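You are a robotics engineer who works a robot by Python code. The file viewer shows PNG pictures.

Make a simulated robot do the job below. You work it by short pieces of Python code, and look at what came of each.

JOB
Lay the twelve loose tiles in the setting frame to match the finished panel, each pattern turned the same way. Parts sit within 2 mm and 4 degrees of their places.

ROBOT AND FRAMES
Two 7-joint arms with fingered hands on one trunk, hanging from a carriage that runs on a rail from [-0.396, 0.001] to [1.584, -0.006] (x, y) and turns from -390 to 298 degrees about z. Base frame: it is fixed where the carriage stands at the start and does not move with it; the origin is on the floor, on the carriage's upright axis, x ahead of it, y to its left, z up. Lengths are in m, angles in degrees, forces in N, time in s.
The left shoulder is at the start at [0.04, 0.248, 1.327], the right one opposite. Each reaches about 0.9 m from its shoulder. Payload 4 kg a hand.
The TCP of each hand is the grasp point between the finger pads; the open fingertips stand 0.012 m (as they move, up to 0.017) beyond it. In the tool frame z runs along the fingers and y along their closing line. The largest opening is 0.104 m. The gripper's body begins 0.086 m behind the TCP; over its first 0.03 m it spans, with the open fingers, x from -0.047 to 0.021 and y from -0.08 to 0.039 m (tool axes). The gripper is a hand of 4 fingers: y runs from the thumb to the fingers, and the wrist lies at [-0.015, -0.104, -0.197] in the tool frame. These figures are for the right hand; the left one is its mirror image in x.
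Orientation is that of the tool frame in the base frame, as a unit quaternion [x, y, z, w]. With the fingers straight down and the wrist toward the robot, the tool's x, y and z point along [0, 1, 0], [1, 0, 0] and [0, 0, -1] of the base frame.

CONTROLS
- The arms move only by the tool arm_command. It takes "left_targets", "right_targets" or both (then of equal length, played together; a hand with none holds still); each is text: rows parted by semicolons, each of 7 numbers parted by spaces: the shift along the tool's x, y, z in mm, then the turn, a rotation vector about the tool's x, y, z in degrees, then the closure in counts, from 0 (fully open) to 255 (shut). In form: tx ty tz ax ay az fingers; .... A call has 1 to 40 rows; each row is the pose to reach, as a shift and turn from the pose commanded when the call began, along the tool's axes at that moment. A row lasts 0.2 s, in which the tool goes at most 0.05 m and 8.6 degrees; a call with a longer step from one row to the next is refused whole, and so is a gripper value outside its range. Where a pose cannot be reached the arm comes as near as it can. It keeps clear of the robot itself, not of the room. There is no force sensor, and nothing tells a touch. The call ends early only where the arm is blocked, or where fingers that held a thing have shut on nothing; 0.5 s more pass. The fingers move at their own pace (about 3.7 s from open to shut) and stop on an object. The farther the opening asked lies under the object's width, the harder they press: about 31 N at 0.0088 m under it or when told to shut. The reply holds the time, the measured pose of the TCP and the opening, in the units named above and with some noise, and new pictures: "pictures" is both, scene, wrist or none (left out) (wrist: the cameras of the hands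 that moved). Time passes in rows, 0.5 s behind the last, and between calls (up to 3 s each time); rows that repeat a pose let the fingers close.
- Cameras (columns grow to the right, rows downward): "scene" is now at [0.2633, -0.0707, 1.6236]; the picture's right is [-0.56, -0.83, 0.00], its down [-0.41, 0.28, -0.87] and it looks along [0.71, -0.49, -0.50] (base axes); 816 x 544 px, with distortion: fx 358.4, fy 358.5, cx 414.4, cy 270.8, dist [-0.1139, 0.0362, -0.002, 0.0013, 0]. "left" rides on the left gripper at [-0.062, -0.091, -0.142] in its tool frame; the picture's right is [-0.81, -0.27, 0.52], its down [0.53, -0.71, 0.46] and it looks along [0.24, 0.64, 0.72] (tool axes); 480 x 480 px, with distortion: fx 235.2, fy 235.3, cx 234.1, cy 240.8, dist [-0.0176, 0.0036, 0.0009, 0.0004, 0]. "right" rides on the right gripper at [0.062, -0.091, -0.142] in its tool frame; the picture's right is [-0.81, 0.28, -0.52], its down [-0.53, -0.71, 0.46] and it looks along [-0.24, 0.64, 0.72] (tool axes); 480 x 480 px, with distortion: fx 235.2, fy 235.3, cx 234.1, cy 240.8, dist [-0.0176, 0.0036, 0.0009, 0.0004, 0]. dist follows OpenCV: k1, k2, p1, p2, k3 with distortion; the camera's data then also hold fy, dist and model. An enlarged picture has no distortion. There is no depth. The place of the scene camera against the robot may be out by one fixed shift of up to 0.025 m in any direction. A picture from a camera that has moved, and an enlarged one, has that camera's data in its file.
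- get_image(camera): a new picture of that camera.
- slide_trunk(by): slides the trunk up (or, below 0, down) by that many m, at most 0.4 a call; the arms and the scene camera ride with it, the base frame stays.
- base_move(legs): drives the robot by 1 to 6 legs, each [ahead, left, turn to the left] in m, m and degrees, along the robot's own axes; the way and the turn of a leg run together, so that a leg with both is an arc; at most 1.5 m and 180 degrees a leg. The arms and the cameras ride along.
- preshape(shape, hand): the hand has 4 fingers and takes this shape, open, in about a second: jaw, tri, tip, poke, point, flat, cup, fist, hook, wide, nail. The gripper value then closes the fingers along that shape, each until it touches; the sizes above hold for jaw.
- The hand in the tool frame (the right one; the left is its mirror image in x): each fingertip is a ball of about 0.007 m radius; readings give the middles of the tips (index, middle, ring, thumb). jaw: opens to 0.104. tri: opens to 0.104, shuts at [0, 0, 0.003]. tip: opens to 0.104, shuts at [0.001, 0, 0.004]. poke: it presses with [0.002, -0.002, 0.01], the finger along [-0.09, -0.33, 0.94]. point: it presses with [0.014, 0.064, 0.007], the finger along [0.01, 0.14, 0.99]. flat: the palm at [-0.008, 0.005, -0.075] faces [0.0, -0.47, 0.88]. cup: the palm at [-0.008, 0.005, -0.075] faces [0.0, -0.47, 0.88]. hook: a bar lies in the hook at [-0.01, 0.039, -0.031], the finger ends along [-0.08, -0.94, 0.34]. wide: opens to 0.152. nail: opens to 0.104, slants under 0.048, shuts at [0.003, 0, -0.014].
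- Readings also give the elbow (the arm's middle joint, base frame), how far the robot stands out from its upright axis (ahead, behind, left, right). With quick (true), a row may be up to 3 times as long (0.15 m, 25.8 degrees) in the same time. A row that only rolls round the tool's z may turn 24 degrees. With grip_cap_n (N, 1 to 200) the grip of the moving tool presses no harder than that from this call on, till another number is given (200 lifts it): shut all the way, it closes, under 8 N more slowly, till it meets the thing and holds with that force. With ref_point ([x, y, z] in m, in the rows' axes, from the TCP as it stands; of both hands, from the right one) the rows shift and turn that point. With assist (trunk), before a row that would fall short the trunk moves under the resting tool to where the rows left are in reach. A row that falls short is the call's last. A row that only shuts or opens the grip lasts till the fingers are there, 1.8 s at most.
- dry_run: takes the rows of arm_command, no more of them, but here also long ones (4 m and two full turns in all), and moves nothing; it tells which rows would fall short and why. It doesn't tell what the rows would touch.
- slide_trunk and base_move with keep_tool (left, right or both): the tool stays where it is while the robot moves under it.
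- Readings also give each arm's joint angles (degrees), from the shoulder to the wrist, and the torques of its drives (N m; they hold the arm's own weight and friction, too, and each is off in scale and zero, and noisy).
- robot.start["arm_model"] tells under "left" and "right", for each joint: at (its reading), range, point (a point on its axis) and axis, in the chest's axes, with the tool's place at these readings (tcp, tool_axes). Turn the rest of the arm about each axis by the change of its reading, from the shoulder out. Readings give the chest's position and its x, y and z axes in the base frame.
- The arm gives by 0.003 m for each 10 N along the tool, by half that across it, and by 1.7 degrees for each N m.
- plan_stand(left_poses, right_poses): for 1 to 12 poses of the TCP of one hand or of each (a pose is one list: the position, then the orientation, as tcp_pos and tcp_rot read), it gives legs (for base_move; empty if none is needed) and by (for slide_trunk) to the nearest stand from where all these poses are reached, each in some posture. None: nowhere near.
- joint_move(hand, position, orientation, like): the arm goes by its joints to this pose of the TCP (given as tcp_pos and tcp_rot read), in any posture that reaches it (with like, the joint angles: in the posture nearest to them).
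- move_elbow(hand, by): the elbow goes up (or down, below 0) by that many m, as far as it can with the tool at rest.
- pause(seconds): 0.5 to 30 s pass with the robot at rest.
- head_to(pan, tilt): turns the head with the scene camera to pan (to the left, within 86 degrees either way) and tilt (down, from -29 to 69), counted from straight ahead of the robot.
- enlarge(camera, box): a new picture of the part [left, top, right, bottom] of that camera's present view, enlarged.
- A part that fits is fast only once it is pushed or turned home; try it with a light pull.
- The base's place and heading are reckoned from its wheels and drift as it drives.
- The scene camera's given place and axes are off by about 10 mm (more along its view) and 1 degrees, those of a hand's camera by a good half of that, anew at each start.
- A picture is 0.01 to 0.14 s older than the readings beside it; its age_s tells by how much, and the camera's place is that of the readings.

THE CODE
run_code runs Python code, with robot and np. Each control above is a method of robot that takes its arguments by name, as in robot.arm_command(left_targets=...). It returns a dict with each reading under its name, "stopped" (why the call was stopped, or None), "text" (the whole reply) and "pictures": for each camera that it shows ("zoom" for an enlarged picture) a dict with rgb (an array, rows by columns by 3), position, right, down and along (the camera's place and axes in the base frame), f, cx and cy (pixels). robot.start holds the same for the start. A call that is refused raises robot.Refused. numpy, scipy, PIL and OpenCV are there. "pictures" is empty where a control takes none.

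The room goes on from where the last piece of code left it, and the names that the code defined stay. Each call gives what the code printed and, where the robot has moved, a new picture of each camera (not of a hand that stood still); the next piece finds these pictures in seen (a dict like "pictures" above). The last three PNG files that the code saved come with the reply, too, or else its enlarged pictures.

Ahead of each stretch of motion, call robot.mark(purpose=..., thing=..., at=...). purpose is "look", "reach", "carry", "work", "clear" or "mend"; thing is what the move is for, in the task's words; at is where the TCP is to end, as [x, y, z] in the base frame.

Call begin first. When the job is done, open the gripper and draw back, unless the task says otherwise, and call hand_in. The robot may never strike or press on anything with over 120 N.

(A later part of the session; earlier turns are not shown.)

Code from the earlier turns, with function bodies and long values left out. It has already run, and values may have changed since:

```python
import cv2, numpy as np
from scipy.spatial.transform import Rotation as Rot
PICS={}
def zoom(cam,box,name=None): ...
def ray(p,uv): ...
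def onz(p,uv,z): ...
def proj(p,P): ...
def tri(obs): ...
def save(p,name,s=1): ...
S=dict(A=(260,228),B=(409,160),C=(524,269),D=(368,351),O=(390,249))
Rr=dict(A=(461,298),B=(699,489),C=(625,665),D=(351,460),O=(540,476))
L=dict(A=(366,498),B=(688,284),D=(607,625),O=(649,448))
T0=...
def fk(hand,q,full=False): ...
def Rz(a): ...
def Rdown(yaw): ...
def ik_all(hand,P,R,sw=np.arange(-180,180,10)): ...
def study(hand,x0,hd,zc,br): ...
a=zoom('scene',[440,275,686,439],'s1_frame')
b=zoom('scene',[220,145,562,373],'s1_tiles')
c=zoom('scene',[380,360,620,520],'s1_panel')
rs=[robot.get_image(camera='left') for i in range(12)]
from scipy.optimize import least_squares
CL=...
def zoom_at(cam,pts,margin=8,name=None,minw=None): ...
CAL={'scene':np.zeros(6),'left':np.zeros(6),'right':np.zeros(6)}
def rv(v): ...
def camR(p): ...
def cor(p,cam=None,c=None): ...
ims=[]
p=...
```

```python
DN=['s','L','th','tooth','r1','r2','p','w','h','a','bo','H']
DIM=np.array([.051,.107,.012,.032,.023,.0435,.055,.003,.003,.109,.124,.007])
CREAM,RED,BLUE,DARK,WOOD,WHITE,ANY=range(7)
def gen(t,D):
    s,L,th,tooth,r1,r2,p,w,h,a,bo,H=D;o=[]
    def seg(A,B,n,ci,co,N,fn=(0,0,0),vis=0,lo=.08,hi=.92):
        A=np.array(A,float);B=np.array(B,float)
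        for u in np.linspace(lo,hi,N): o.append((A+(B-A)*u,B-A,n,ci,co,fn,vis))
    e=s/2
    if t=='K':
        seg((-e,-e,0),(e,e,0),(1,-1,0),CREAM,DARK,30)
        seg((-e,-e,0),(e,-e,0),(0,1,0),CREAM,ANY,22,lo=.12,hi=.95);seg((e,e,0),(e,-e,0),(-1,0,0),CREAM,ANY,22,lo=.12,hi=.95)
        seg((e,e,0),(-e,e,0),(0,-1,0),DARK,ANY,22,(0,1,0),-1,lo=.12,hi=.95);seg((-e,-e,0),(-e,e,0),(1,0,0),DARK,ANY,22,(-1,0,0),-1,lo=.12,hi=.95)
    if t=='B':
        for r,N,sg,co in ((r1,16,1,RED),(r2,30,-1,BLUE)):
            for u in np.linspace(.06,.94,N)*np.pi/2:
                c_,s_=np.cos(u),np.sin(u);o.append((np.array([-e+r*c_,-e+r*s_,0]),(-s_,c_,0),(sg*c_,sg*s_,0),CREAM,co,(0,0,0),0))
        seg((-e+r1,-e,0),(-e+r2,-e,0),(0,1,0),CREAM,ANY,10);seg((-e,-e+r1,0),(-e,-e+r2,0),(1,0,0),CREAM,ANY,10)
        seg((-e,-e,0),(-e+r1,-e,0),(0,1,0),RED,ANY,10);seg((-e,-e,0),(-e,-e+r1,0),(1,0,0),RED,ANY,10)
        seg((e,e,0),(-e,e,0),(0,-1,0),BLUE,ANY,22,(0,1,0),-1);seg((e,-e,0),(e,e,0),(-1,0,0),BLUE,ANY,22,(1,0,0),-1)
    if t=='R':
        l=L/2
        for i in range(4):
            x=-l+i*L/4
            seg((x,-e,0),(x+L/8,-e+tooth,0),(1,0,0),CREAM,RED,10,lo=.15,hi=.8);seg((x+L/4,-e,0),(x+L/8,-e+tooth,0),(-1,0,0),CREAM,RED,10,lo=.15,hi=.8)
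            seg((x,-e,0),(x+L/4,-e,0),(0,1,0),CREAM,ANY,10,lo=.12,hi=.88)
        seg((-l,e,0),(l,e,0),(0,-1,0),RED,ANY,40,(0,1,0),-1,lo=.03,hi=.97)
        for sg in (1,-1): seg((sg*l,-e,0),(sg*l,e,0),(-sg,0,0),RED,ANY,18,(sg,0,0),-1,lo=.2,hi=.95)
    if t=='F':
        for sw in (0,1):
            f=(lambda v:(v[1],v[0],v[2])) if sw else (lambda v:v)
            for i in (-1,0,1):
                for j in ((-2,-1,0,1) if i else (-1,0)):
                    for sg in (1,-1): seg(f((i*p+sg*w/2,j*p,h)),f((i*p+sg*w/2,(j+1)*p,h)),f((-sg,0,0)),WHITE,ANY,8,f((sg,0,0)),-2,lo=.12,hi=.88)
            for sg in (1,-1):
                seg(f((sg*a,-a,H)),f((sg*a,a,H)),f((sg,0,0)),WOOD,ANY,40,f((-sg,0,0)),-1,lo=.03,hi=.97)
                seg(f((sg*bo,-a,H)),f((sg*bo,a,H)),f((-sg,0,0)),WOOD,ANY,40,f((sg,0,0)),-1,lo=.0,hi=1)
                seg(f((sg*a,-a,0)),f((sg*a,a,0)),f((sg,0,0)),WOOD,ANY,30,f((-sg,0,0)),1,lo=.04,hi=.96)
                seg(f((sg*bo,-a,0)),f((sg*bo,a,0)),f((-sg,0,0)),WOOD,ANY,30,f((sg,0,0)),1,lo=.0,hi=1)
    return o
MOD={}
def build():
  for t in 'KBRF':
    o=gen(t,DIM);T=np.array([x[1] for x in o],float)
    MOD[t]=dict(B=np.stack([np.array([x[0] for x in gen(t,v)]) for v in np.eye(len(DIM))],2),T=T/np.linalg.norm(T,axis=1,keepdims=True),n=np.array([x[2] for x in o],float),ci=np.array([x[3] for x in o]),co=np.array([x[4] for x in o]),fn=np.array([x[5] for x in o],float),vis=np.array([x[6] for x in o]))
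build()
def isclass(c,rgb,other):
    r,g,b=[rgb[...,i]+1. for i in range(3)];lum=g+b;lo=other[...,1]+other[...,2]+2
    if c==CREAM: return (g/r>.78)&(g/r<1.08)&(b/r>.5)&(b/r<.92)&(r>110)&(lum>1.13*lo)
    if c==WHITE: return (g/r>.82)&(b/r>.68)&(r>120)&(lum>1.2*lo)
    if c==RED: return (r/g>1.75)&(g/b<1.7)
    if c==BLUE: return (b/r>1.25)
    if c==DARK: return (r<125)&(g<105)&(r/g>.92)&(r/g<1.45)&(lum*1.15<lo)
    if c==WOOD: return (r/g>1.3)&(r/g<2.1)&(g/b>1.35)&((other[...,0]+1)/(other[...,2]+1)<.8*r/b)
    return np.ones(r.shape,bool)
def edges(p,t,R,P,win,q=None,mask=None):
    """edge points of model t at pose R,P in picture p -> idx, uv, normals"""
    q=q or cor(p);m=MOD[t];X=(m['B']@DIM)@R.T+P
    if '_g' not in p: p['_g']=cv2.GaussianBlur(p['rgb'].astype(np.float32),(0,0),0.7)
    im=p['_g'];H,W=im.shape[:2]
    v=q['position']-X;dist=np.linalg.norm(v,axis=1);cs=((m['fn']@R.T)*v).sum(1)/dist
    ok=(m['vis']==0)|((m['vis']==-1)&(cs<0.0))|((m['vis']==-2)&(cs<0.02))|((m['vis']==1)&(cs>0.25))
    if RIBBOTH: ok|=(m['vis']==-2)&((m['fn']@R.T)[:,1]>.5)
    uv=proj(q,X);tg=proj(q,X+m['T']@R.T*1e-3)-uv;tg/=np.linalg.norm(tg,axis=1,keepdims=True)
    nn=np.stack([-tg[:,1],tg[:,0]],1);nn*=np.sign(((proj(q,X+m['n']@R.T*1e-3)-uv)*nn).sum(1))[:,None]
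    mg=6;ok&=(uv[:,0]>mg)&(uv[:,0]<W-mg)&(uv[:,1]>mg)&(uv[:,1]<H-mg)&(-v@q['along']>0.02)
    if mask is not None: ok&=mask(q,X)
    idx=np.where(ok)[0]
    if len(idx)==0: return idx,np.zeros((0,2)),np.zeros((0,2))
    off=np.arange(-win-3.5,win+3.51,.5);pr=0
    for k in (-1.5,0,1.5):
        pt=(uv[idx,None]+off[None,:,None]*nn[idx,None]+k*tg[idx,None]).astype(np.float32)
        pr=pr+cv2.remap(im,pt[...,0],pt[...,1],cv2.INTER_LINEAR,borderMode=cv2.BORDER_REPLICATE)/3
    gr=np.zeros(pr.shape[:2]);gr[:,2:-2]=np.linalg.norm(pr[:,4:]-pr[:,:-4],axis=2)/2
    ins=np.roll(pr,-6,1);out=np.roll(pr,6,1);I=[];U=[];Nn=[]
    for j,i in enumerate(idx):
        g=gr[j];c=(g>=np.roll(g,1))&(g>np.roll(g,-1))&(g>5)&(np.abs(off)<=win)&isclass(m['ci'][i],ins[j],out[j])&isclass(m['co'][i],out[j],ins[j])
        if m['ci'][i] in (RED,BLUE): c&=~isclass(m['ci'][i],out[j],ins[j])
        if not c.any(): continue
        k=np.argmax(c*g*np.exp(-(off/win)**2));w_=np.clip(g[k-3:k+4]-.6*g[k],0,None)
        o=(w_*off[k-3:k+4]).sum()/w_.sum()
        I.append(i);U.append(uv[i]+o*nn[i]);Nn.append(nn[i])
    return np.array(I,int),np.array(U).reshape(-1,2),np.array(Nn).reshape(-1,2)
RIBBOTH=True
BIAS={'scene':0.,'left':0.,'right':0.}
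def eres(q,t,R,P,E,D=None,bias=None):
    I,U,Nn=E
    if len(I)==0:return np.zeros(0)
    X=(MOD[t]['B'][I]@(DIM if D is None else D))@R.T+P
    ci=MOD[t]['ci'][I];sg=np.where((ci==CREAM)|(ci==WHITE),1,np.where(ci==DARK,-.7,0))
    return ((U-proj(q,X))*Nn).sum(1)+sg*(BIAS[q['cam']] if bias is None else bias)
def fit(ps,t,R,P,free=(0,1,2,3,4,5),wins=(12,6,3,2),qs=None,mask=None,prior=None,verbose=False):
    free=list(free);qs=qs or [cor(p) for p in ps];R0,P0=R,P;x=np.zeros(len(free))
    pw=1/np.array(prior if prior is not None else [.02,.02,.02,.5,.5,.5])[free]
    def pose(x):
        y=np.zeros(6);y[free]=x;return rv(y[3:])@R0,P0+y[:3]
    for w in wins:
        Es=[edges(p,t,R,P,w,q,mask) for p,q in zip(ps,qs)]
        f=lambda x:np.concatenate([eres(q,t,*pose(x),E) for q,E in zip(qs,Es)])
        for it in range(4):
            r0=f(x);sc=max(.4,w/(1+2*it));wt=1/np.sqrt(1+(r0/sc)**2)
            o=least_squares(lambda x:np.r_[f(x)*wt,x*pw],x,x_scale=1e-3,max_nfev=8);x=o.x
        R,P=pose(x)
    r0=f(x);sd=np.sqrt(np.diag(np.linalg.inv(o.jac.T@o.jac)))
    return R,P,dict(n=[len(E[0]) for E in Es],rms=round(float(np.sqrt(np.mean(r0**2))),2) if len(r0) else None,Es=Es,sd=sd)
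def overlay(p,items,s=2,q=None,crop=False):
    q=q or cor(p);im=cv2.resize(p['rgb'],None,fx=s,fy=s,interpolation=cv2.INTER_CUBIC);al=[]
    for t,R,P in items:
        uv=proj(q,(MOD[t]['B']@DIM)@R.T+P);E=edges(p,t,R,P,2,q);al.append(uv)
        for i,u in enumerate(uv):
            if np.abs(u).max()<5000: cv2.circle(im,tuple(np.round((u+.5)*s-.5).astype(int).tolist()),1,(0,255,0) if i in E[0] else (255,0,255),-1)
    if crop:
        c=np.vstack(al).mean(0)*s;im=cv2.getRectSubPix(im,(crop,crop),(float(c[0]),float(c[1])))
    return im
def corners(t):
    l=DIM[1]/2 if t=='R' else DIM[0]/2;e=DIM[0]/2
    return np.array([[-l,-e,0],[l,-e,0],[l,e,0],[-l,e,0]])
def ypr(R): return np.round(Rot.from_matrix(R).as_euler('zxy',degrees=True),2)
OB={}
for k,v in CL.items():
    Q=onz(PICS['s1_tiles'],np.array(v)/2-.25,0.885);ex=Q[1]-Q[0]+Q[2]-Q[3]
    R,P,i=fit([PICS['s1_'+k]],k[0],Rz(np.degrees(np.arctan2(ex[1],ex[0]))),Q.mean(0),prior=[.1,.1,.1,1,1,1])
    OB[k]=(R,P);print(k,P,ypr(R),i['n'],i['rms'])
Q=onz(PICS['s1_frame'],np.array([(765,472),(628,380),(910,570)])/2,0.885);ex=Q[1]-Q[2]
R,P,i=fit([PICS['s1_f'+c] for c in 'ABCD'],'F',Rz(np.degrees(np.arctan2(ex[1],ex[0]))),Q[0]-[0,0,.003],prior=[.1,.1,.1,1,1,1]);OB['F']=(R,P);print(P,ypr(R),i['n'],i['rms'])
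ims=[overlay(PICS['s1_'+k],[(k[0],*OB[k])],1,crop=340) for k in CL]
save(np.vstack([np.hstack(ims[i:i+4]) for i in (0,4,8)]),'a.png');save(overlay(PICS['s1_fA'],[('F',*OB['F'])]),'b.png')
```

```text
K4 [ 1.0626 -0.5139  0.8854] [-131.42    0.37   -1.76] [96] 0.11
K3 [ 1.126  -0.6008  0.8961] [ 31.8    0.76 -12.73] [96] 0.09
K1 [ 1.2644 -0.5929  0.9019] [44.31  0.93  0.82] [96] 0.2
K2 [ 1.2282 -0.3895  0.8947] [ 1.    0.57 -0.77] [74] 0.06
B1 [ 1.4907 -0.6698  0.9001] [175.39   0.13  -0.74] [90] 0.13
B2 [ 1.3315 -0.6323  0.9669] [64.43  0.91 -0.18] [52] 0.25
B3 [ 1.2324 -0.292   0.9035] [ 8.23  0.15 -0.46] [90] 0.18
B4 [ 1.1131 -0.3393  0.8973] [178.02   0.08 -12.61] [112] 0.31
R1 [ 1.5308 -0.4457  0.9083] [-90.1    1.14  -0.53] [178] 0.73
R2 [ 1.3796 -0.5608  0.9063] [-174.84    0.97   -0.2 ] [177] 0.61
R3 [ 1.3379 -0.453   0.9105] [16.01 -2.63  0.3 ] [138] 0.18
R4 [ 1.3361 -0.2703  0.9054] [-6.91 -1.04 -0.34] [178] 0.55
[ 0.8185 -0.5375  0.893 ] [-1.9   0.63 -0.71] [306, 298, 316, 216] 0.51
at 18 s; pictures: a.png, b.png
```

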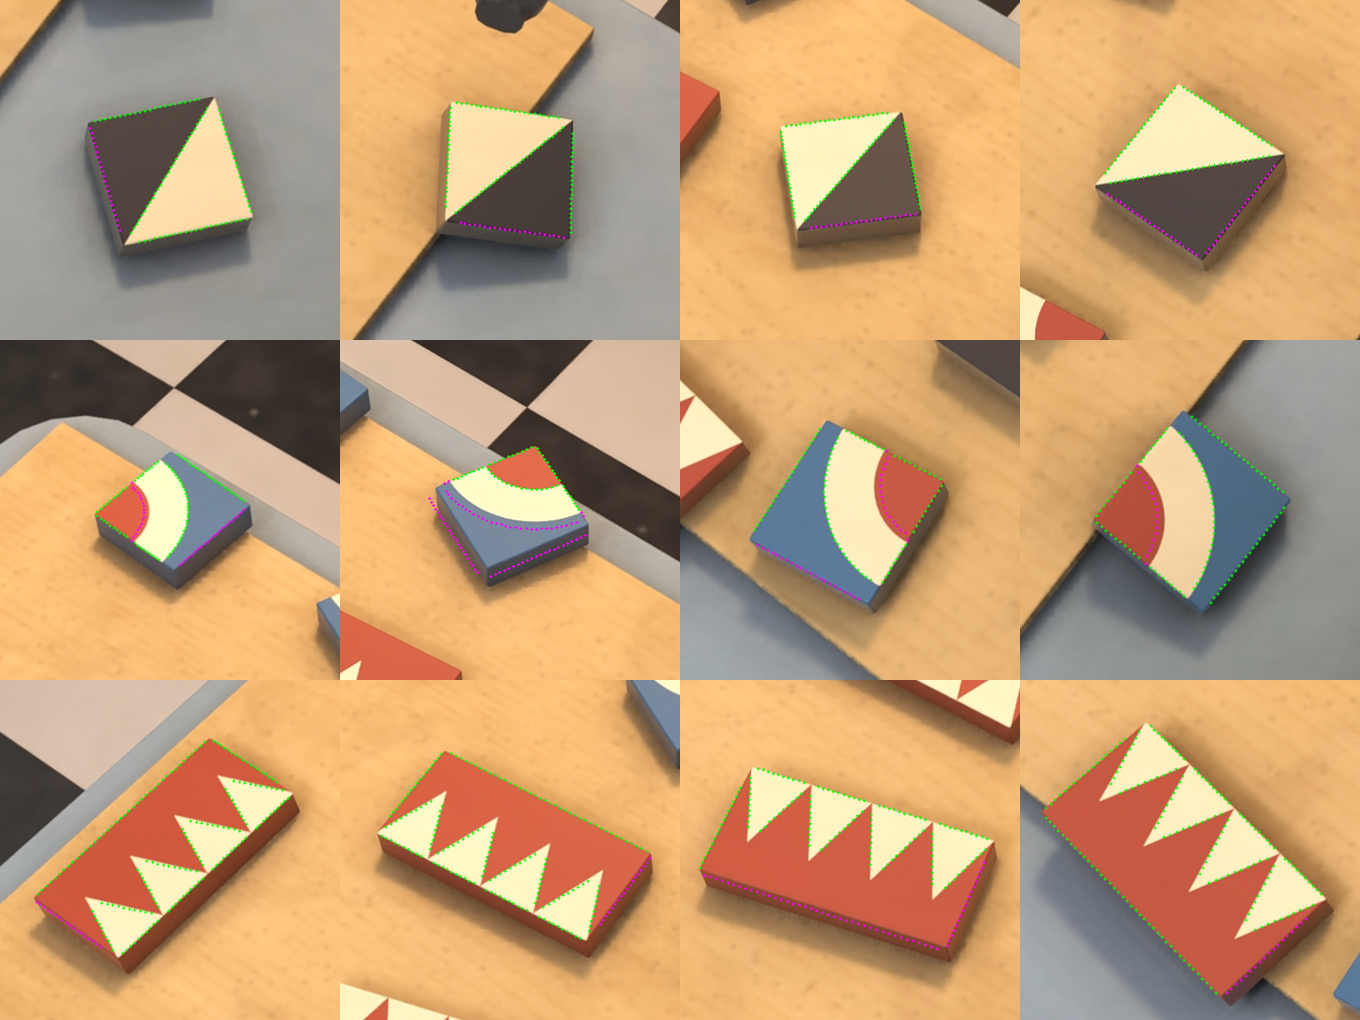

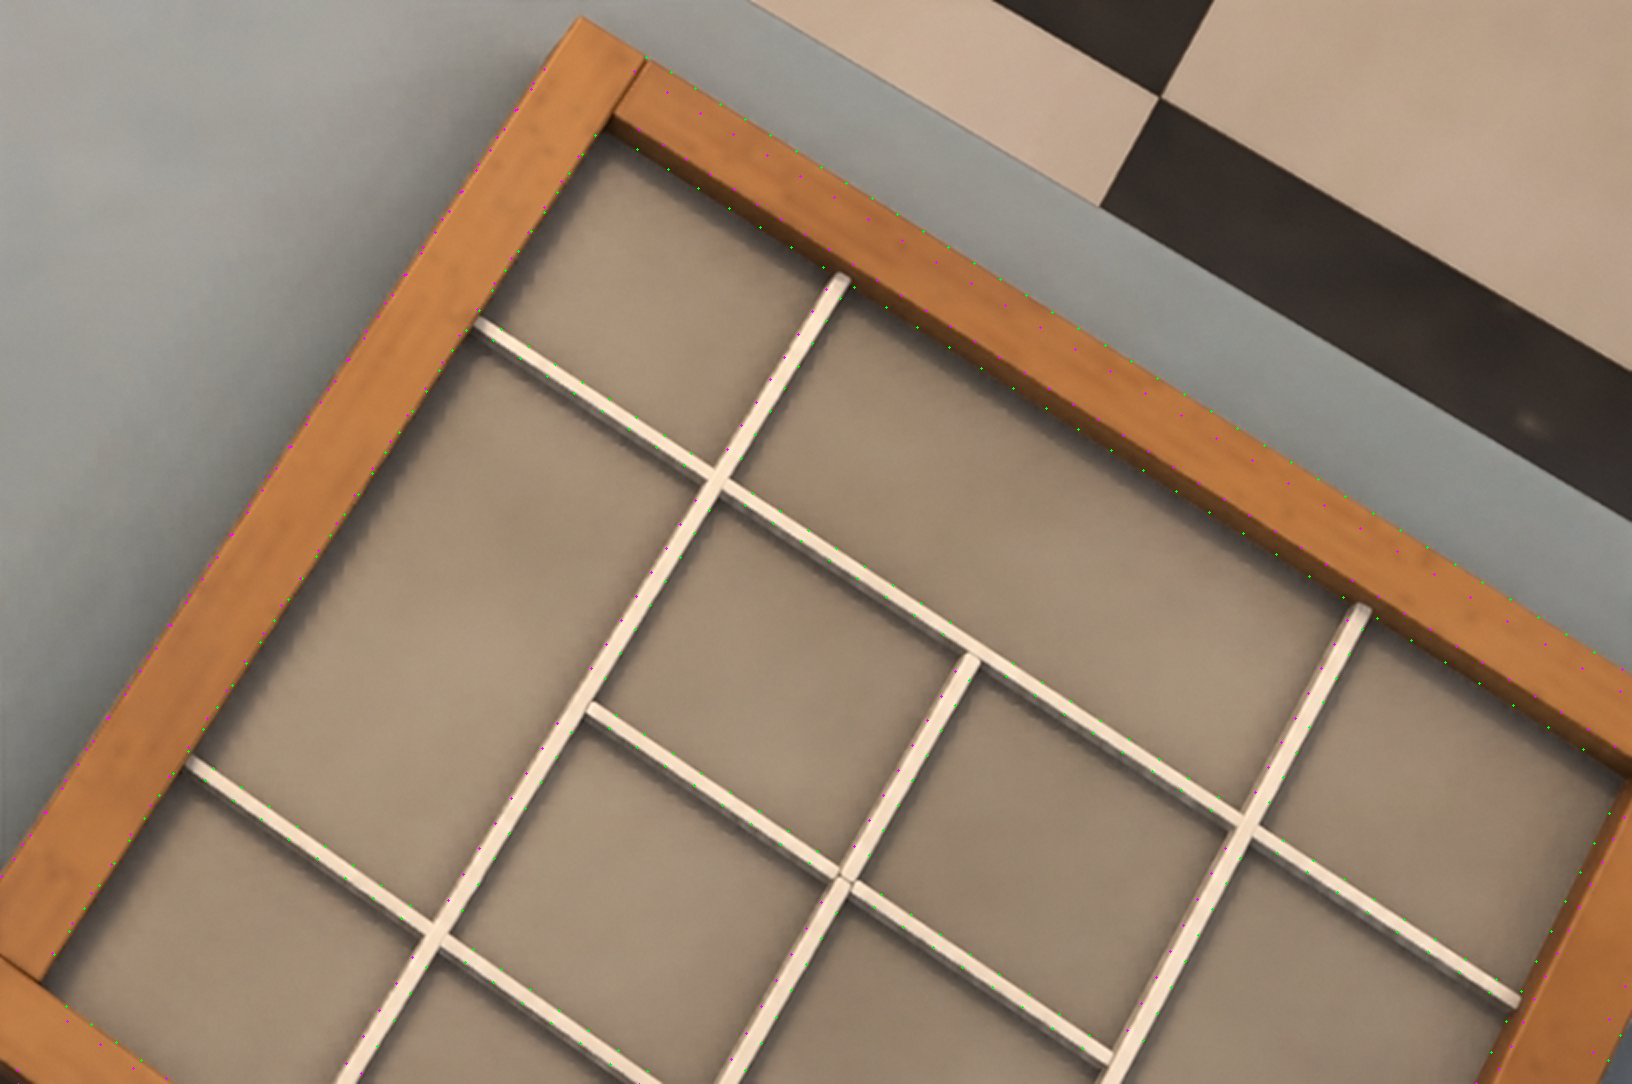

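```python
import time
DIM[3]=.0335;DIM[4]=.0255;DIM[5]=.0447
FLAT=['K1','K2','B1','B2','B3','R1','R2','R3','R4']
for k,v in CL.items():
    Q=onz(PICS['s1_tiles'],np.array(v)/2-.25,0.9);ex=Q[1]-Q[0]+Q[2]-Q[3]
    R,P,i=fit([PICS['s1_'+k]],k[0],Rz(np.degrees(np.arctan2(ex[1],ex[0]))),Q.mean(0),prior=[.1,.1,.1,1,1,1]);OB[k]=(R,P)
NU={}  # per station nuisance (camera axes)
NUP={'s1':[1e-5]*6,'s0':[.02]*3+[.02]*3,'l0':[.01]*3+[.01]*3,'r0':[.012]*3+[.015]*3}
def st(n): return n.split('_')[0]
def qof(n): return cor(PICS[n],c=CAL[PICS[n]['cam']]+NU.get(st(n),np.zeros(6)))
def pnp_init(s,obs):
    cam=PICS[obs[0][0]]['cam']
    f=lambda c:np.r_[np.concatenate([(proj(cor(PICS[n],c=CAL[cam]+c),X)-np.array(u)).ravel() for n,X,u in obs]),c/.1]
    o=least_squares(f,np.zeros(6),x_scale=.01);NU[s]=o.x;print(s,o.x,np.abs(o.fun).max())
def W(k,X=None): R,P=OB[k];return (corners(k[0]) if X is None else np.array(X))@R.T+P
pp=DIM[6];FP=dict(A=(pp,pp,.003),B=(pp,-pp,.003),C=(-pp,-pp,.003),D=(-pp,pp,.003),O=(0,0,.003))
pnp_init('s0',[('s0_frame',W('F',[FP[k] for k in S]),[S[k] for k in S])]+[('s0_tiles',OB[k][1],np.mean(T0[k],0)/1.5) for k in T0])
pnp_init('r0',[('r0_frame',W('F',[FP[k] for k in Rr]),np.array([Rr[k] for k in Rr])/2),('r0_frame',OB['K4'][1],np.array([627,132])/2),('r0_frame',OB['K3'][1],np.array([823,183])/2),('r0_tiles',OB['K2'][1],np.array([338,392])/2)])
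pnp_init('l0',[('l0_frame',W('F',[FP[k] for k in L]),np.array([L[k] for k in L])/2),('l0_frame',OB['K4'][1],np.array([116,322])/2),('l0_frame',OB['K3'][1],np.array([209,130])/2)])
pnp_init('l1',[('l1_fA',W('F',[FP['B'],(pp,0,.003)]),np.array([(675,464),(829,807)])/2)]+[('l1_'+k,OB[k][1],proj(PICS['l1_'+k],onz(rs[0]['pictures']['left'],np.array(u)/2,.9))) for k,u in dict(K4=(705,669),K3=(625,589),K1=(515,609),K2=(553,807),B4=(681,887)).items()])
VIEWS=[('s1_'+k,k) for k in CL]+[('s1_f'+c,'F') for c in 'ABCD']+[('s0_frame','F'),('s0_frame','K4'),('r0_frame','F'),('l0_frame','F'),('l1_fA','F'),('l1_fB','F')]
VIEWS+=[('s0_tiles',k) for k in T0]+[('r0_tiles',k) for k in ('K1','K2','K3','K4','R2','R3')]+[('l0_frame','K4'),('l0_frame','K3'),('r0_frame','K4')]+[('l1_'+k,k) for k in ('K4','K3','K1','K2','B4','B3','R1','B2','R4')]
from scipy.sparse import lil_matrix
def bundle(views,wins=(5,3,2),freeD=(0,1,3,4,5,6,7,8,9,10,11),show=True,nup=(.0005,)*3+(.002,)*3):
    global DIM
    ks=sorted({k for n,k in views});sts=sorted({st(n) for n,k in views});freeD=list(freeD)
    for w in wins:
        Es=[edges(PICS[n],k[0],*OB[k],w,qof(n)) for n,k in views]
        x=[];ix={};pr=[];pm=[]
        def add(nm,v,sd,mean=None):
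            v=np.atleast_1d(v);ix[nm]=slice(len(x),len(x)+len(v));x.extend(v);pr.extend(np.broadcast_to(sd,v.shape));pm.extend(v if mean is None else np.broadcast_to(mean,v.shape))
        add('D',DIM[freeD],.01);add('scene',CAL['scene'],[.015]*3+[.02]*3,0);add('left',CAL['left'],[.004]*3+[.008]*3,0)
        add('bias',[BIAS[c] for c in ('scene','left','right')],.3,0);add('zb',np.mean([OB[k][1][2] for k in FLAT]),.1)
        for s in sts: add(s,NU.get(s,np.zeros(6)),NUP.get(s,nup),0)
        for k in ks: add(k,np.r_[OB[k][1],Rot.from_matrix(OB[k][0]).as_euler('zxy')],[.1]*3+[1]*3)
        x=np.array(x);pr=np.array(pr);pm=np.array(pm)
        def pose(x,k):
            v=x[ix[k]].copy()
            if k in FLAT: v[2]=x[ix['zb']][0]
            if k not in ('K3','B4'): v[4:]=0
            return Rot.from_euler('zxy',v[3:]).as_matrix(),v[:3]
        def one(x,j):
            n,k=views[j];cam=PICS[n]['cam'];D=DIM.copy();D[freeD]=x[ix['D']]
            q=cor(PICS[n],c=(x[ix[cam]] if cam in ix else 0)+x[ix[st(n)]])
            return eres(q,k[0],*pose(x,k),Es[j],D,x[ix['bias']][('scene','left','right').index(cam)])
        for it in range(5):
            A=np.diag(1/pr**2);g=(x-pm)/pr**2
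            for j,(n,k) in enumerate(views):
                r0=one(x,j)
                if len(r0)==0: continue
                cols=np.concatenate([np.arange(len(x))[ix[m]] for m in ('D',PICS[n]['cam'],'bias','zb',st(n),k) if m in ix]);J=[]
                for c in cols: y=x.copy();y[c]+=1e-6;J.append((one(y,j)-r0)/1e-6)
                J=np.array(J).T;wt=1/(1+(r0/max(.4,w/(1+2*it)))**2)
                A[np.ix_(cols,cols)]+=J.T@(J*wt[:,None]);g[cols]+=J.T@(wt*r0)
            x=x-np.linalg.solve(A,g)
        DIM[freeD]=x[ix['D']];CAL['scene']=x[ix['scene']];CAL['left']=x[ix['left']]
        for i,c in enumerate(('scene','left','right')):BIAS[c]=x[ix['bias']][i]
        for s in sts:NU[s]=x[ix[s]]
        for k in ks:OB[k]=pose(x,k)
    sd=np.sqrt(np.diag(np.linalg.inv(A)))
    print({n:round(float(v)*1000,2) for n,v in zip(DN,DIM)},'sd s',sd[0]*1000,{k:round(float(v),2) for k,v in BIAS.items()})
    for c in ('scene','left'):print(c,CAL[c]*1000,'sd',(sd[ix[c]]*1000).round(1))
    for s in sts:print(s,(NU[s]*1000).round(1))
    for k in ks:print(k,OB[k][1],ypr(OB[k][0]),(sd[ix[k]][:3]*1000).round(1))
    if show:print([(n,k,len(Es[j][0]),round(float(np.sqrt(np.mean(one(x,j)**2))),2)) for j,(n,k) in enumerate(views) if len(Es[j][0])])
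t=time.time();bundle(VIEWS,wins=(10,6,3,2));print(time.time()-t)
```

```text
s0 [-0.0025 -0.0078 -0.0005 -0.0078  0.0141  0.0064] 6.6198928056809905
r0 [ 0.0088 -0.0212 -0.0173 -0.0159  0.0109  0.0044] 3.757584155055042
l0 [-0.0281 -0.0018 -0.005   0.0018  0.0131  0.0004] 1.897311171972774
l1 [-0.0145  0.0056 -0.0239  0.0302 -0.0175  0.0074] 6.425599076248318
{'s': 49.96, 'L': 104.57, 'th': 12.0, 'tooth': 33.28, 'r1': 24.99, 'r2': 42.71, 'p': 54.41, 'w': 2.8, 'h': 3.55, 'a': 107.6, 'bo': 122.68, 'H': 7.5} sd s 0.5437212358606803 {'scene': 0.0, 'left': 0.12, 'right': 0.16}
scene [ -0.0416  12.282   25.4562   1.4346  12.822  -10.9046] sd [4.3 3.7 4.6 0.4 2.6 5.2]
left [-1.4715  0.1239 -1.8666  3.8308 -4.4516  2.0792] sd [3.7 3.5 3.6 3.4 3.1 4.4]
l0 [-0.6  4.4 -1.   0.  -1.2 -0.4]
l1 [-0.  -0.  -0.   0.2 -0.2  0.1]
r0 [ 7.3  0.1  2.6  1.3  7.2 -0.1]
s0 [ 1.8  7.6 -7.3  0.3  0.7 -0.4]
s1 [-0.  0.  0.  0.  0. -0.]
B1 [ 1.472  -0.6651  0.8871] [175.67   0.     0.  ] [  7.5   5.4 100. ]
B2 [ 1.353  -0.6738  0.8871] [64.92  0.    0.  ] [  6.4   5.  100. ]
B3 [ 1.2189 -0.2972  0.8871] [8.48 0.   0.  ] [  5.3   4.3 100. ]
B4 [ 1.1019 -0.3441  0.8831] [178.45  -0.66 -11.32] [4.3 3.9 6.6]
F [ 0.8126 -0.5422  0.8783] [-1.66  0.    0.  ] [3.5 3.5 6.7]
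K1 [ 1.2517 -0.5926  0.8871] [44.55  0.    0.  ] [  5.5   4.3 100. ]
K2 [ 1.2124 -0.3909  0.8871] [1.25 0.   0.  ] [  5.1   4.  100. ]
K3 [ 1.1155 -0.6001  0.8852] [ 32.16   0.14 -11.88] [4.4 4.  6.6]
K4 [ 1.0528 -0.5139  0.8778] [-131.26    0.      0.  ] [4.  3.6 6.7]
R1 [ 1.5142 -0.4479  0.8871] [-90.27   0.     0.  ] [  7.9   5.1 100. ]
R2 [ 1.3667 -0.5618  0.8871] [-174.37    0.      0.  ] [  6.5   4.6 100. ]
R3 [ 1.3268 -0.4579  0.8871] [17.21  0.    0.  ] [  6.1   4.3 100. ]
R4 [ 1.3209 -0.2757  0.8871] [-6.65  0.    0.  ] [  6.1   4.7 100. ]
[('s1_K4', 'K4', 96, 0.26), ('s1_K3', 'K3', 96, 0.12), ('s1_K1', 'K1', 96, 0.39), ('s1_K2', 'K2', 74, 0.33), ('s1_B1', 'B1', 108, 0.18), ('s1_B2', 'B2', 59, 0.35), ('s1_B3', 'B3', 108, 0.18), ('s1_B4', 'B4', 130, 0.29), ('s1_R1', 'R1', 178, 0.25), ('s1_R2', 'R2', 178, 0.21), ('s1_R3', 'R3', 138, 0.34), ('s1_R4', 'R4', 177, 0.34), ('s1_fA', 'F', 305, 0.23), ('s1_fB', 'F', 297, 0.31), ('s1_fC', 'F', 318, 0.24), ('s1_fD', 'F', 219, 0.34), ('s0_frame', 'F', 507, 0.18), ('s0_frame', 'K4', 117, 0.19), ('r0_frame', 'F', 353, 0.21), ('l0_frame', 'F', 370, 0.27), ('l1_fA', 'F', 105, 0.27), ('l1_fB', 'F', 47, 0.38), ('s0_tiles', 'R1', 174, 0.28), ('s0_tiles', 'R2', 158, 0.2), ('s0_tiles', 'R3', 125, 0.21), ('s0_tiles', 'R4', 112, 0.49), ('s0_tiles', 'B1', 104, 0.26), ('s0_tiles', 'B2', 82, 0.21), ('s0_tiles', 'K1', 73, 0.18), ('s0_tiles', 'K2', 73, 0.21), ('s0_tiles', 'K3', 74, 0.13), ('s0_tiles', 'K4', 118, 0.19), ('r0_tiles', 'K1', 69, 0.18), ('r0_tiles', 'K2', 95, 0.22), ('r0_tiles', 'K3', 73, 0.15), ('r0_tiles', 'K4', 113, 0.28), ('r0_tiles', 'R2', 111, 0.17), ('r0_tiles', 'R3', 82, 0.26), ('l0_frame', 'K4', 112, 0.31), ('l0_frame', 'K3', 74, 0.11), ('r0_frame', 'K4', 111, 0.23), ('l1_K4', 'K4', 96, 0.2), ('l1_K3', 'K3', 96, 0.18),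 ('l1_K1', 'K1', 74, 0.33), ('l1_K2', 'K2', 96, 0.37), ('l1_B4', 'B4', 97, 0.33), ('l1_B3', 'B3', 99, 0.28), ('l1_R1', 'R1', 196, 0.31), ('l1_B2', 'B2', 86, 0.31), ('l1_R4', 'R4', 137, 0.41)]
4.584619522094727
at 18 s; pictures: none, as the robot has not moved
```

```python
def box_overlay(p,items,th,s=2,q=None,col=(0,255,0)):
    q=q or cor(p);im=cv2.resize(p['rgb'],None,fx=s,fy=s,interpolation=cv2.INTER_CUBIC)
    for t,R,P in items:
        for z in th:
            for u in proj(q,(corners(t)-[0,0,z])@R.T+P): cv2.circle(im,tuple(np.round((u+.5)*s-.5).astype(int).tolist()),2,col,-1)
    return im
im=box_overlay(PICS['r0_frame'],[('K',*OB['K4']),('K',*OB['K3'])],(0,.010,.012,.014),6,qof('r0_frame'));save(im[150:850,1550:2750],'a.png')
def slot(t,k):
    RF,PF=OB['F'];p=DIM[6];o={'K':(p/2,p/2),'B':(1.5*p,1.5*p),'R':(0,1.5*p)}[t]
    return RF@Rz(90*k),PF+RF@Rz(90*k)@np.array([*o,DIM[2]])
PLAN={'K4':(2,-180),'K1':(1,-90),'K2':(3,-90),'K3':(0,-180),'R2':(1,-180),'R1':(2,-90),'R3':(0,-90),'R4':(3,-180),'B4':(2,-180),'B1':(1,-180),'B3':(3,-180),'B2':(0,-180)}
wr=lambda x:(x+180)%360-180
for hd in (-112.6,-125):
  print(hd)
  for k,(sl,hp) in PLAN.items():
    s=k
    for hp in (-180,-90):
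        Rs,Ps=slot(k[0],sl);dy=wr(ypr(Rs)[0]-ypr(OB[k][0])[0]);h1=hp-1.66;h0=h1-dy
        for P,h in ((OB[k][1],h0),(Ps,h1)):
            o=ik_all('left',Rz(-hd)@(P-[.9877,-.003,1.404]),Rz(-hd)@Rdown(h));o=[x for x in o if x[0][5]<0 and x[0][1]<90 and x[1]>5]
            s+='  h%5d m%3d sw %s'%(h,max([x[1] for x in o],default=0),('%4d..%4d'%(min(x[3] for x in o),max(x[3] for x in o))) if o else ' '*10)
        s+=' |'
    print(s)
q=qof('s1_panel')
print('ledge',onz(q,np.array([(330,2),(838,394),(866,345)])/1.5,0.905))
for z in (1.10,1.12): print('top',onz(q,np.array([(143,218),(111,265),(836,813)])/1.5,z))
```

```text
-112.6
K4  h -131 m 38 sw  -20.. 120  h -181 m 39 sw  -20.. 120 |  h  -41 m 23 sw  -20.. 120  h  -91 m 32 sw  -10.. 130 |
K1  h -225 m 36 sw   30.. 140  h -181 m 45 sw  -20.. 120 |  h -135 m 54 sw -120.. 120  h  -91 m 34 sw  -10.. 130 |
K2  h  -88 m 16 sw   10.. 130  h -181 m 49 sw  -20.. 120 |  h    1 m 13 sw  -20.. 120  h  -91 m 42 sw  -10.. 130 |
K3  h -147 m 56 sw -130.. 130  h -181 m 54 sw  -20.. 120 |  h  -57 m 41 sw  -20.. 130  h  -91 m 40 sw  -20.. 130 |
R2  h  -84 m 43 sw -120.. 130  h -181 m 32 sw  -10.. 120 |  h    5 m 25 sw -120.. 130  h  -91 m 22 sw    0.. 130 |
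R1  h  -90 m 35 sw -110..  90  h -181 m 33 sw  -40.. 120 |  h    0 m 31 sw -120.. 120  h  -91 m 34 sw  -10.. 130 |
R3  h -162 m 37 sw  -90.. 120  h -181 m 52 sw  -20.. 130 |  h  -72 m 26 sw -100.. 130  h  -91 m 35 sw  -20.. 120 |
R4  h  -96 m 16 sw -170..  70  h -181 m 60 sw  -20.. 120 |  h   -6 m 13 sw   10.. 100  h  -91 m 43 sw  -20.. 130 |
B4  h -181 m 24 sw    0.. 120  h -181 m  0 sw            |  h  -91 m 15 sw  -30.. 100  h  -91 m 12 sw   20.. 130 |
B1  h  -94 m 61 sw -120.. 130  h -181 m 38 sw  -10.. 130 |  h   -4 m 47 sw -120.. 140  h  -91 m 24 sw    0.. 130 |
B3  h  -81 m 10 sw   20.. 140  h -181 m 50 sw  -40.. 120 |  h    8 m 15 sw  -20.. 110  h  -91 m 49 sw  -20.. 130 |
B2  h -115 m 67 sw -120.. 140  h -181 m 50 sw  -20.. 120 |  h  -25 m 48 sw -120.. 130  h  -91 m 35 sw  -20.. 120 |
-125
K4  h -131 m 31 sw  -10.. 120  h -181 m 59 sw  -30.. 120 |  h  -41 m 23 sw  -20.. 120  h  -91 m 44 sw  -20.. 130 |
K1  h -225 m 40 sw   40.. 140  h -181 m 61 sw  -20.. 130 |  h -135 m 43 sw -120.. 120  h  -91 m 38 sw  -20.. 130 |
K2  h  -88 m 13 sw   40.. 150  h -181 m 66 sw  -30.. 120 |  h    1 m 13 sw  -10.. 120  h  -91 m 43 sw  -20.. 130 |
K3  h -147 m 48 sw -120.. 130  h -181 m 55 sw  -20.. 130 |  h  -57 m 39 sw  -20.. 120  h  -91 m 37 sw  -20.. 120 |
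R2  h  -84 m 33 sw -110.. 160  h -181 m 52 sw  -20.. 130 |  h    5 m 26 sw -120.. 130  h  -91 m 40 sw  -10.. 130 |
R1  h  -90 m 28 sw -160..  80  h -181 m 58 sw -130.. 120 |  h    0 m 30 sw -110..  90  h  -91 m 49 sw  -20.. 130 |
R3  h -162 m 30 sw   10..  90  h -181 m 49 sw  -20.. 120 |  h  -72 m 20 sw  -90.. 170  h  -91 m 32 sw  -20.. 120 |
R4  h  -96 m 16 sw -140..-140  h -181 m 55 sw  -20.. 120 |  h   -6 m  9 sw   50.. 160  h  -91 m 41 sw  -20.. 120 |
B4  h -181 m 20 sw   10.. 130  h -181 m 40 sw -140.. 120 |  h  -91 m 12 sw  -20.. 110  h  -91 m 38 sw  -20.. 130 |
B1  h  -94 m 51 sw -110.. 130  h -181 m 55 sw  -20.. 130 |  h   -4 m 48 sw -120.. 140  h  -91 m 34 sw  -10.. 130 |
B3  h  -81 m 10 sw -170..-150  h -181 m 68 sw -130.. 120 |  h    8 m 14 sw  -10.. 120  h  -91 m 50 sw  -20.. 130 |
B2  h -115 m 51 sw -120.. 140  h -181 m 40 sw  -20.. 120 |  h  -25 m 48 sw -120.. 130  h  -91 m 35 sw  -20.. 120 |
ledge [[ 1.003  -0.3771  0.905 ]
 [ 0.7558 -0.3672  0.905 ]
 [ 0.7544 -0.3897  0.905 ]]
top [[ 1.0047 -0.2472  1.1   ]
 [ 1.0046 -0.2314  1.1   ]
 [ 0.7737 -0.2362  1.1   ]]
top [[ 1.0035 -0.246   1.12  ]
 [ 1.0034 -0.2308  1.12  ]
 [ 0.7816 -0.2354  1.12  ]]
at 18 s; pictures: a.png
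```

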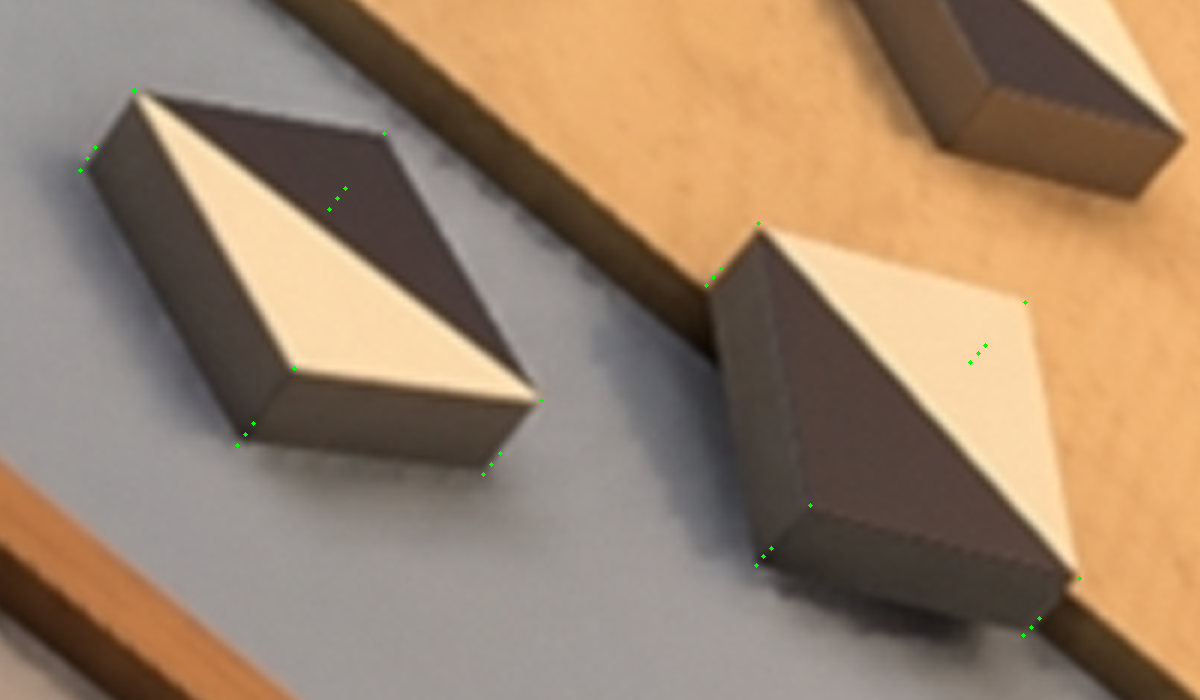

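```python
DIM[2]=.013
from scipy.ndimage import gaussian_filter1d
class G: pass
G.P=np.array([1.0841,-0.4854,1.2616]);G.R=Rot.from_quat([0.983,0.184,0,0.001]).as_matrix();G.g=0;G.n=1
p0=robot.start['pictures']['left'];R0=Rot.from_quat(robot.start['left_tcp_rot']).as_matrix()
print(robot.start['left_tcp_rot'],robot.start['left_tcp_pos'])
MNT=[(R0.T@camR(p0),R0.T@(p0['position']-robot.start['left_tcp_pos'])),(G.R.T@camR(PICS['l1_K4']),G.R.T@(PICS['l1_K4']['position']-G.P))]
print(MNT)
def lg(R): return Rot.from_matrix(R).as_rotvec()
def plan(wps,g=None,vmax=.045,wmax=7.5,blend=.02,endv=.15,startv=.3,gspan=(0,.8),minrows=1):
    """wps: list of (P,R) in the base frame -> list of (P,R,g) rows on a blended path"""
    wps=[(G.P,G.R)]+[(np.array(P,float),R) for P,R in wps];Ps=[];Qs=[]
    for (A,RA),(B,RB) in zip(wps[:-1],wps[1:]):
        w=lg(RA.T@RB);n=max(2,int(max(np.linalg.norm(B-A)/vmax,np.degrees(np.linalg.norm(w))/wmax)*100))
        for u in np.arange(n)/n: Ps.append(A+(B-A)*u);Qs.append(lg(G.R.T@RA@rv(w*u)))
    Ps.append(wps[-1][0]);Qs.append(lg(G.R.T@wps[-1][1]));X=np.c_[Ps,Qs]
    if len(wps)>2 and blend>0:
        sg=min(blend/vmax*100,len(X)/6);m=int(4*sg)+1
        X=gaussian_filter1d(np.pad(X,((m,m),(0,0)),mode='reflect',reflect_type='odd'),sg,axis=0)[m:-m]
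    d=np.diff(X,axis=0);s=np.r_[0,np.cumsum(np.maximum(np.linalg.norm(d[:,:3],axis=1)/vmax,np.degrees(np.linalg.norm(d[:,3:],axis=1))/wmax)+1e-9)]
    v=np.minimum(1,np.minimum(np.sqrt(startv**2+.7*s),np.sqrt(endv**2+.5*(s[-1]-s))))
    t=np.r_[0,np.cumsum(np.diff(s)/(v[1:]+v[:-1])*2)];n=max(minrows,int(np.ceil(t[-1])));out=[]
    g=G.g if g is None else g
    for i in range(1,n+1):
        x=np.array([np.interp(t[-1]*i/n,t,X[:,j]) for j in range(6)])
        out.append((x[:3],G.R@rv(x[3:]),G.g+(g-G.g)*np.clip((i/n-gspan[0])/(gspan[1]-gspan[0]),0,1)))
    return out
def txt(rows): return '; '.join('%.2f %.2f %.2f %.3f %.3f %.3f %d'%(*(G.R.T@(P-G.P)*1000),*np.degrees(lg(G.R.T@R)),round(g)) for P,R,g in rows)
def hdg(R): return np.degrees(np.arctan2(R[1,1],R[0,1]))
def upd(r,pr=True):
    G.r=r;G.P=np.array(r['left_tcp_pos']);G.R=Rot.from_quat(r['left_tcp_rot']).as_matrix();G.n+=1
    p=robot.get_image(camera='left')['pictures']['left'];MNT.append((G.R.T@camR(p),G.R.T@(p['position']-G.P)))
    if pr: print('st',G.n,'t',r['clock'],'stop',r['stopped'],'P',G.P,'hd %.2f'%hdg(G.R),'z',G.R[:,2],'w',r['left_grip_width'],'tips',np.array(r['left_fingertips'])[[0,3]].ravel()*1000,'q',r['left_joint angles'],'elb',r['left_elbow'],'chest',r['chest position'][2])
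def run(rows,**kw):
    r=robot.arm_command(left_targets=txt(rows),**kw);G.g=round(rows[-1][2]);upd(r)
    e=G.P-rows[-1][0];er=np.degrees(lg(G.R@rows[-1][1].T))
    if np.linalg.norm(e)>.003 or np.linalg.norm(er)>1.5 or r['stopped']: print('!! off',e,er,r['text'][:400]);G.ok=False
    else: G.ok=True
    return G.ok
def go(wps,g=None,cap=None,**kw): return run(plan(wps,g,**kw),**({'grip_cap_n':cap} if cap else {}))
rows=plan([(OB['K4'][1]+[0,0,.13],Rdown(-131.3))],g=90);print(len(rows))
r=robot.dry_run(left_targets=txt(rows));print(r)
```

```text
[0.707, 0.707, -0.001, -0.001] [0.4835, -0.0865, 1.1873]
[(array([[-0.811 ,  0.5327,  0.2419],
       [-0.2754, -0.7124,  0.6454],
       [ 0.5162,  0.4568,  0.7245]]), array([-0.065 , -0.0908, -0.1434])), (array([[-0.812 ,  0.5308,  0.2426],
       [-0.2756, -0.7151,  0.6424],
       [ 0.5145,  0.4548,  0.7269]]), array([-0.0634, -0.0879, -0.1434]))]
11
{'stopped': None, 'text': 'every row is in reach\nleft fingertips at the last pose, as now bent (base frame): [[1.009, -0.553, 1.005], [1.021, -0.565, 1.004], [1.033, -0.577, 1.008], [1.091, -0.469, 1.006]]', 'every row is in reach': '', 'left fingertips at the last pose, as now bent (base frame)': [[1.009, -0.553, 1.005], [1.021, -0.565, 1.004], [1.033, -0.577, 1.008], [1.091, -0.469, 1.006]], 'pictures': {}}
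at 18 s; pictures: scene
```

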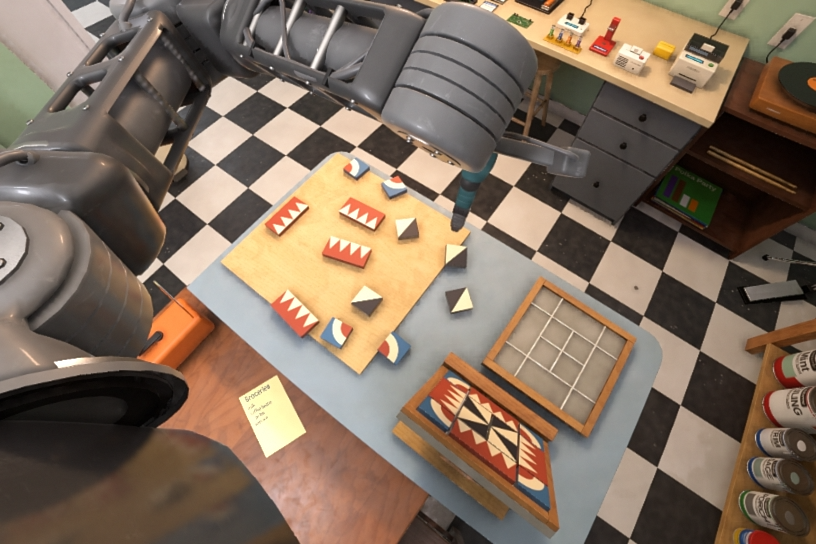

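```python
robot.mark(purpose='reach',thing='black and cream tile',at=OB['K4'][1].tolist())
r=robot.preshape(shape='nail',hand='left');upd(r);print(r['left_fingertips'])
go([(OB['K4'][1]+[0,0,.12],Rdown(-131.3))],g=90)
print(G.r['text'])
for m in MNT: print(m[1],np.degrees(lg(m[0]@MNT[0][0].T)))
print({a:b for a,b in robot.get_image(camera='scene')['pictures']['scene'].items() if a!='rgb'})
```

```text
st 2 t 19.3 stop None P [ 1.0841 -0.4854  1.2616] hd -68.80 z [ 0.0004 -0.002  -1.    ] w 0.1021 tips [  0.3  56.5   2.7  -0.1 -60.3   2.1] q [79.4, 65.8, -67.8, 139.8, 60.6, -115.4, 105.8] elb [1.4048, -0.3908, 1.3886] chest 1.4041
[[0.0003, 0.0565, 0.0027], [0.0087, -0.0028, -0.046], [0.0255, -0.0063, -0.0532], [-0.0001, -0.0603, 0.0021]]
st 3 t 21.9 stop None P [ 1.0515 -0.5148  0.9976] hd -130.96 z [ 0.0044  0.0005 -1.    ] w 0.0671 tips [ -0.1  41.    0.9   2.5 -42.5   0. ] q [56.0, 72.6, -89.5, 122.4, 31.5, -42.6, 54.7] elb [1.4388, -0.3477, 1.3338] chest 1.4036
clock: 21.9
left_tcp_pos: [1.0515, -0.5148, 0.9976]
left_tcp_rot: [0.937, -0.35, 0.002, -0.001]
left_grip_width: 0.0671
left_shape: nail
left_fingertips: [[-0.0001, 0.041, 0.0009], [0.0092, -0.0031, -0.0472], [0.0253, -0.0068, -0.0549], [0.0025, -0.0425, 0.0]]
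left_joint angles: [56.0, 72.6, -89.5, 122.4, 31.5, -42.6, 54.7]
left_joint torques: [10.74, 6.95, 4.0, 2.05, -0.27, 0.48, 0.1]
left_elbow: [1.4388, -0.3477, 1.3338]
right_tcp_pos: [0.3628, -0.1435, 1.1906]
right_tcp_rot: [0.981, -0.195, 0.0, -0.001]
right_grip_width: 0.1036
right_shape: jaw
right_fingertips: [[0.0058, 0.0578, 0.0031], [-0.0108, 0.0589, 0.0037], [-0.0282, 0.0594, 0.0004], [0.0003, -0.0595, 0.0013]]
right_joint angles: [0.3, 146.2, -48.2, 125.0, 49.8, 11.3, 74.8]
right_joint torques: [9.22, 14.36, 4.3, -4.54, 0.17, 0.16, 0.07]
right_elbow: [0.5527, 0.1143, 1.6609]
left joints allow a turn about the tool's z of: [20.0, -130.0]
trunk travel left (down, up): [-0.686, 0.077]
robot x, y, heading: [0.9874, -0.0032, -112.6]
stands out: [0.507, 0.094, 0.618, 0.589]
chest position: [0.9876, -0.0032, 1.4036]
chest axes: [[-0.3833, -0.9236, 0.0001], [0.9236, -0.3833, 0.0], [0.0001, 0.0, 1.0]]
head pan, tilt: [58.0, 64.1]
[-0.065  -0.0908 -0.1434] [0. 0. 0.]
[-0.0634 -0.0879 -0.1434] [ 0.2004 -0.049  -0.1188]
[-0.0634 -0.0879 -0.1434] [ 0.1937 -0.042  -0.1369]
[-0.062  -0.0902 -0.1415] [0.0227 0.062  0.0077]
{'position': array([ 0.9736, -0.2159,  1.6377]), 'right': array([-0.8142, -0.5806,  0.0001]), 'down': array([-0.5222,  0.7323, -0.4371]), 'along': array([ 0.2537, -0.3559, -0.8994]), 'f': 358.4, 'cx': 414.4, 'cy': 270.8, 'fy': 358.5, 'dist': array([-0.1139,  0.0362, -0.002 ,  0.0013,  0.    ]), 'model': 'radial', 'age_s': 0.033}
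at 22 s; pictures: scene, left
```

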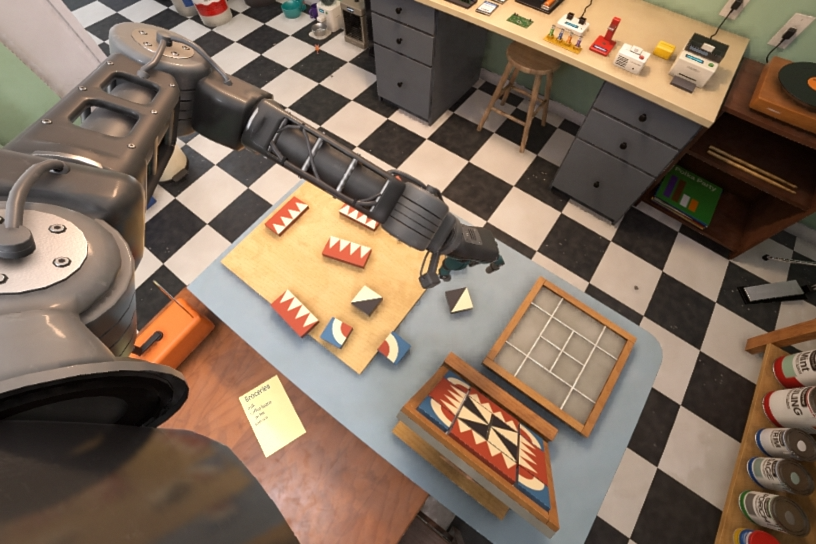

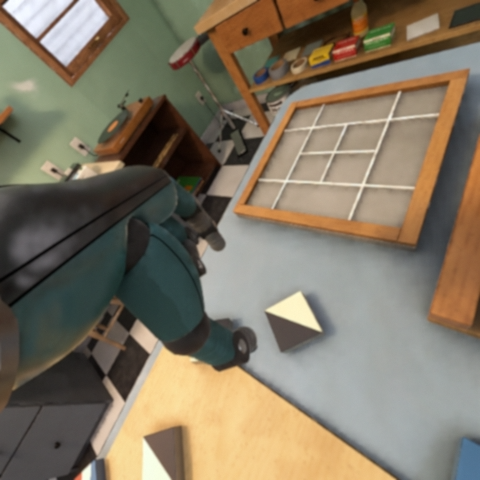

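```python
def shot(k,pts=None,cam='left',sfx='',add=True,margin=6):
    n='%s%d_%s%s'%(cam[0],G.n,k,sfx);p=zoom_at(cam,W(k) if pts is None else pts,margin=margin,name=n);p['tcp']=(G.R.copy(),G.P.copy())
    if add and (n,k) not in VIEWS: VIEWS.append((n,k))
    return p
def fq(x0,x1,y0,y1): return W('F',[(x,y,0) for x in (x0,x1) for y in (y0,y1)])
p=shot('F',fq(-.12,.12,-.12,.12));R,P,i=fit([p],'F',*OB['F'],wins=(10,6,3,2));print(P-OB['F'][1],ypr(R),i['n'],i['rms'])
p2=shot('K4');R2,P2,i=fit([p2],'K',*OB['K4'],wins=(25,12,6,3,2));print(P2-OB['K4'][1],ypr(R2),i['n'],i['rms'])
save(np.hstack([overlay(p,[('F',R,P)]),overlay(p2,[('K',R2,P2)])]),'a.png')
z1=zoom('left',[165,190,245,270]);z2=zoom('left',[185,300,265,380]);save(np.hstack([z1['rgb'],z2['rgb']]),'b.png',2)
save(zoom('scene',[400,215,536,306]),'c.png',1.5)
```

```text
[-0.0009  0.0001  0.    ] [-1.62 -0.15 -0.07] [482] 0.28
[-0.0005  0.0001 -0.0003] [-131.09   -0.08   -1.29] [96] 0.22
at 22 s; pictures: a.png, b.png, c.png
```

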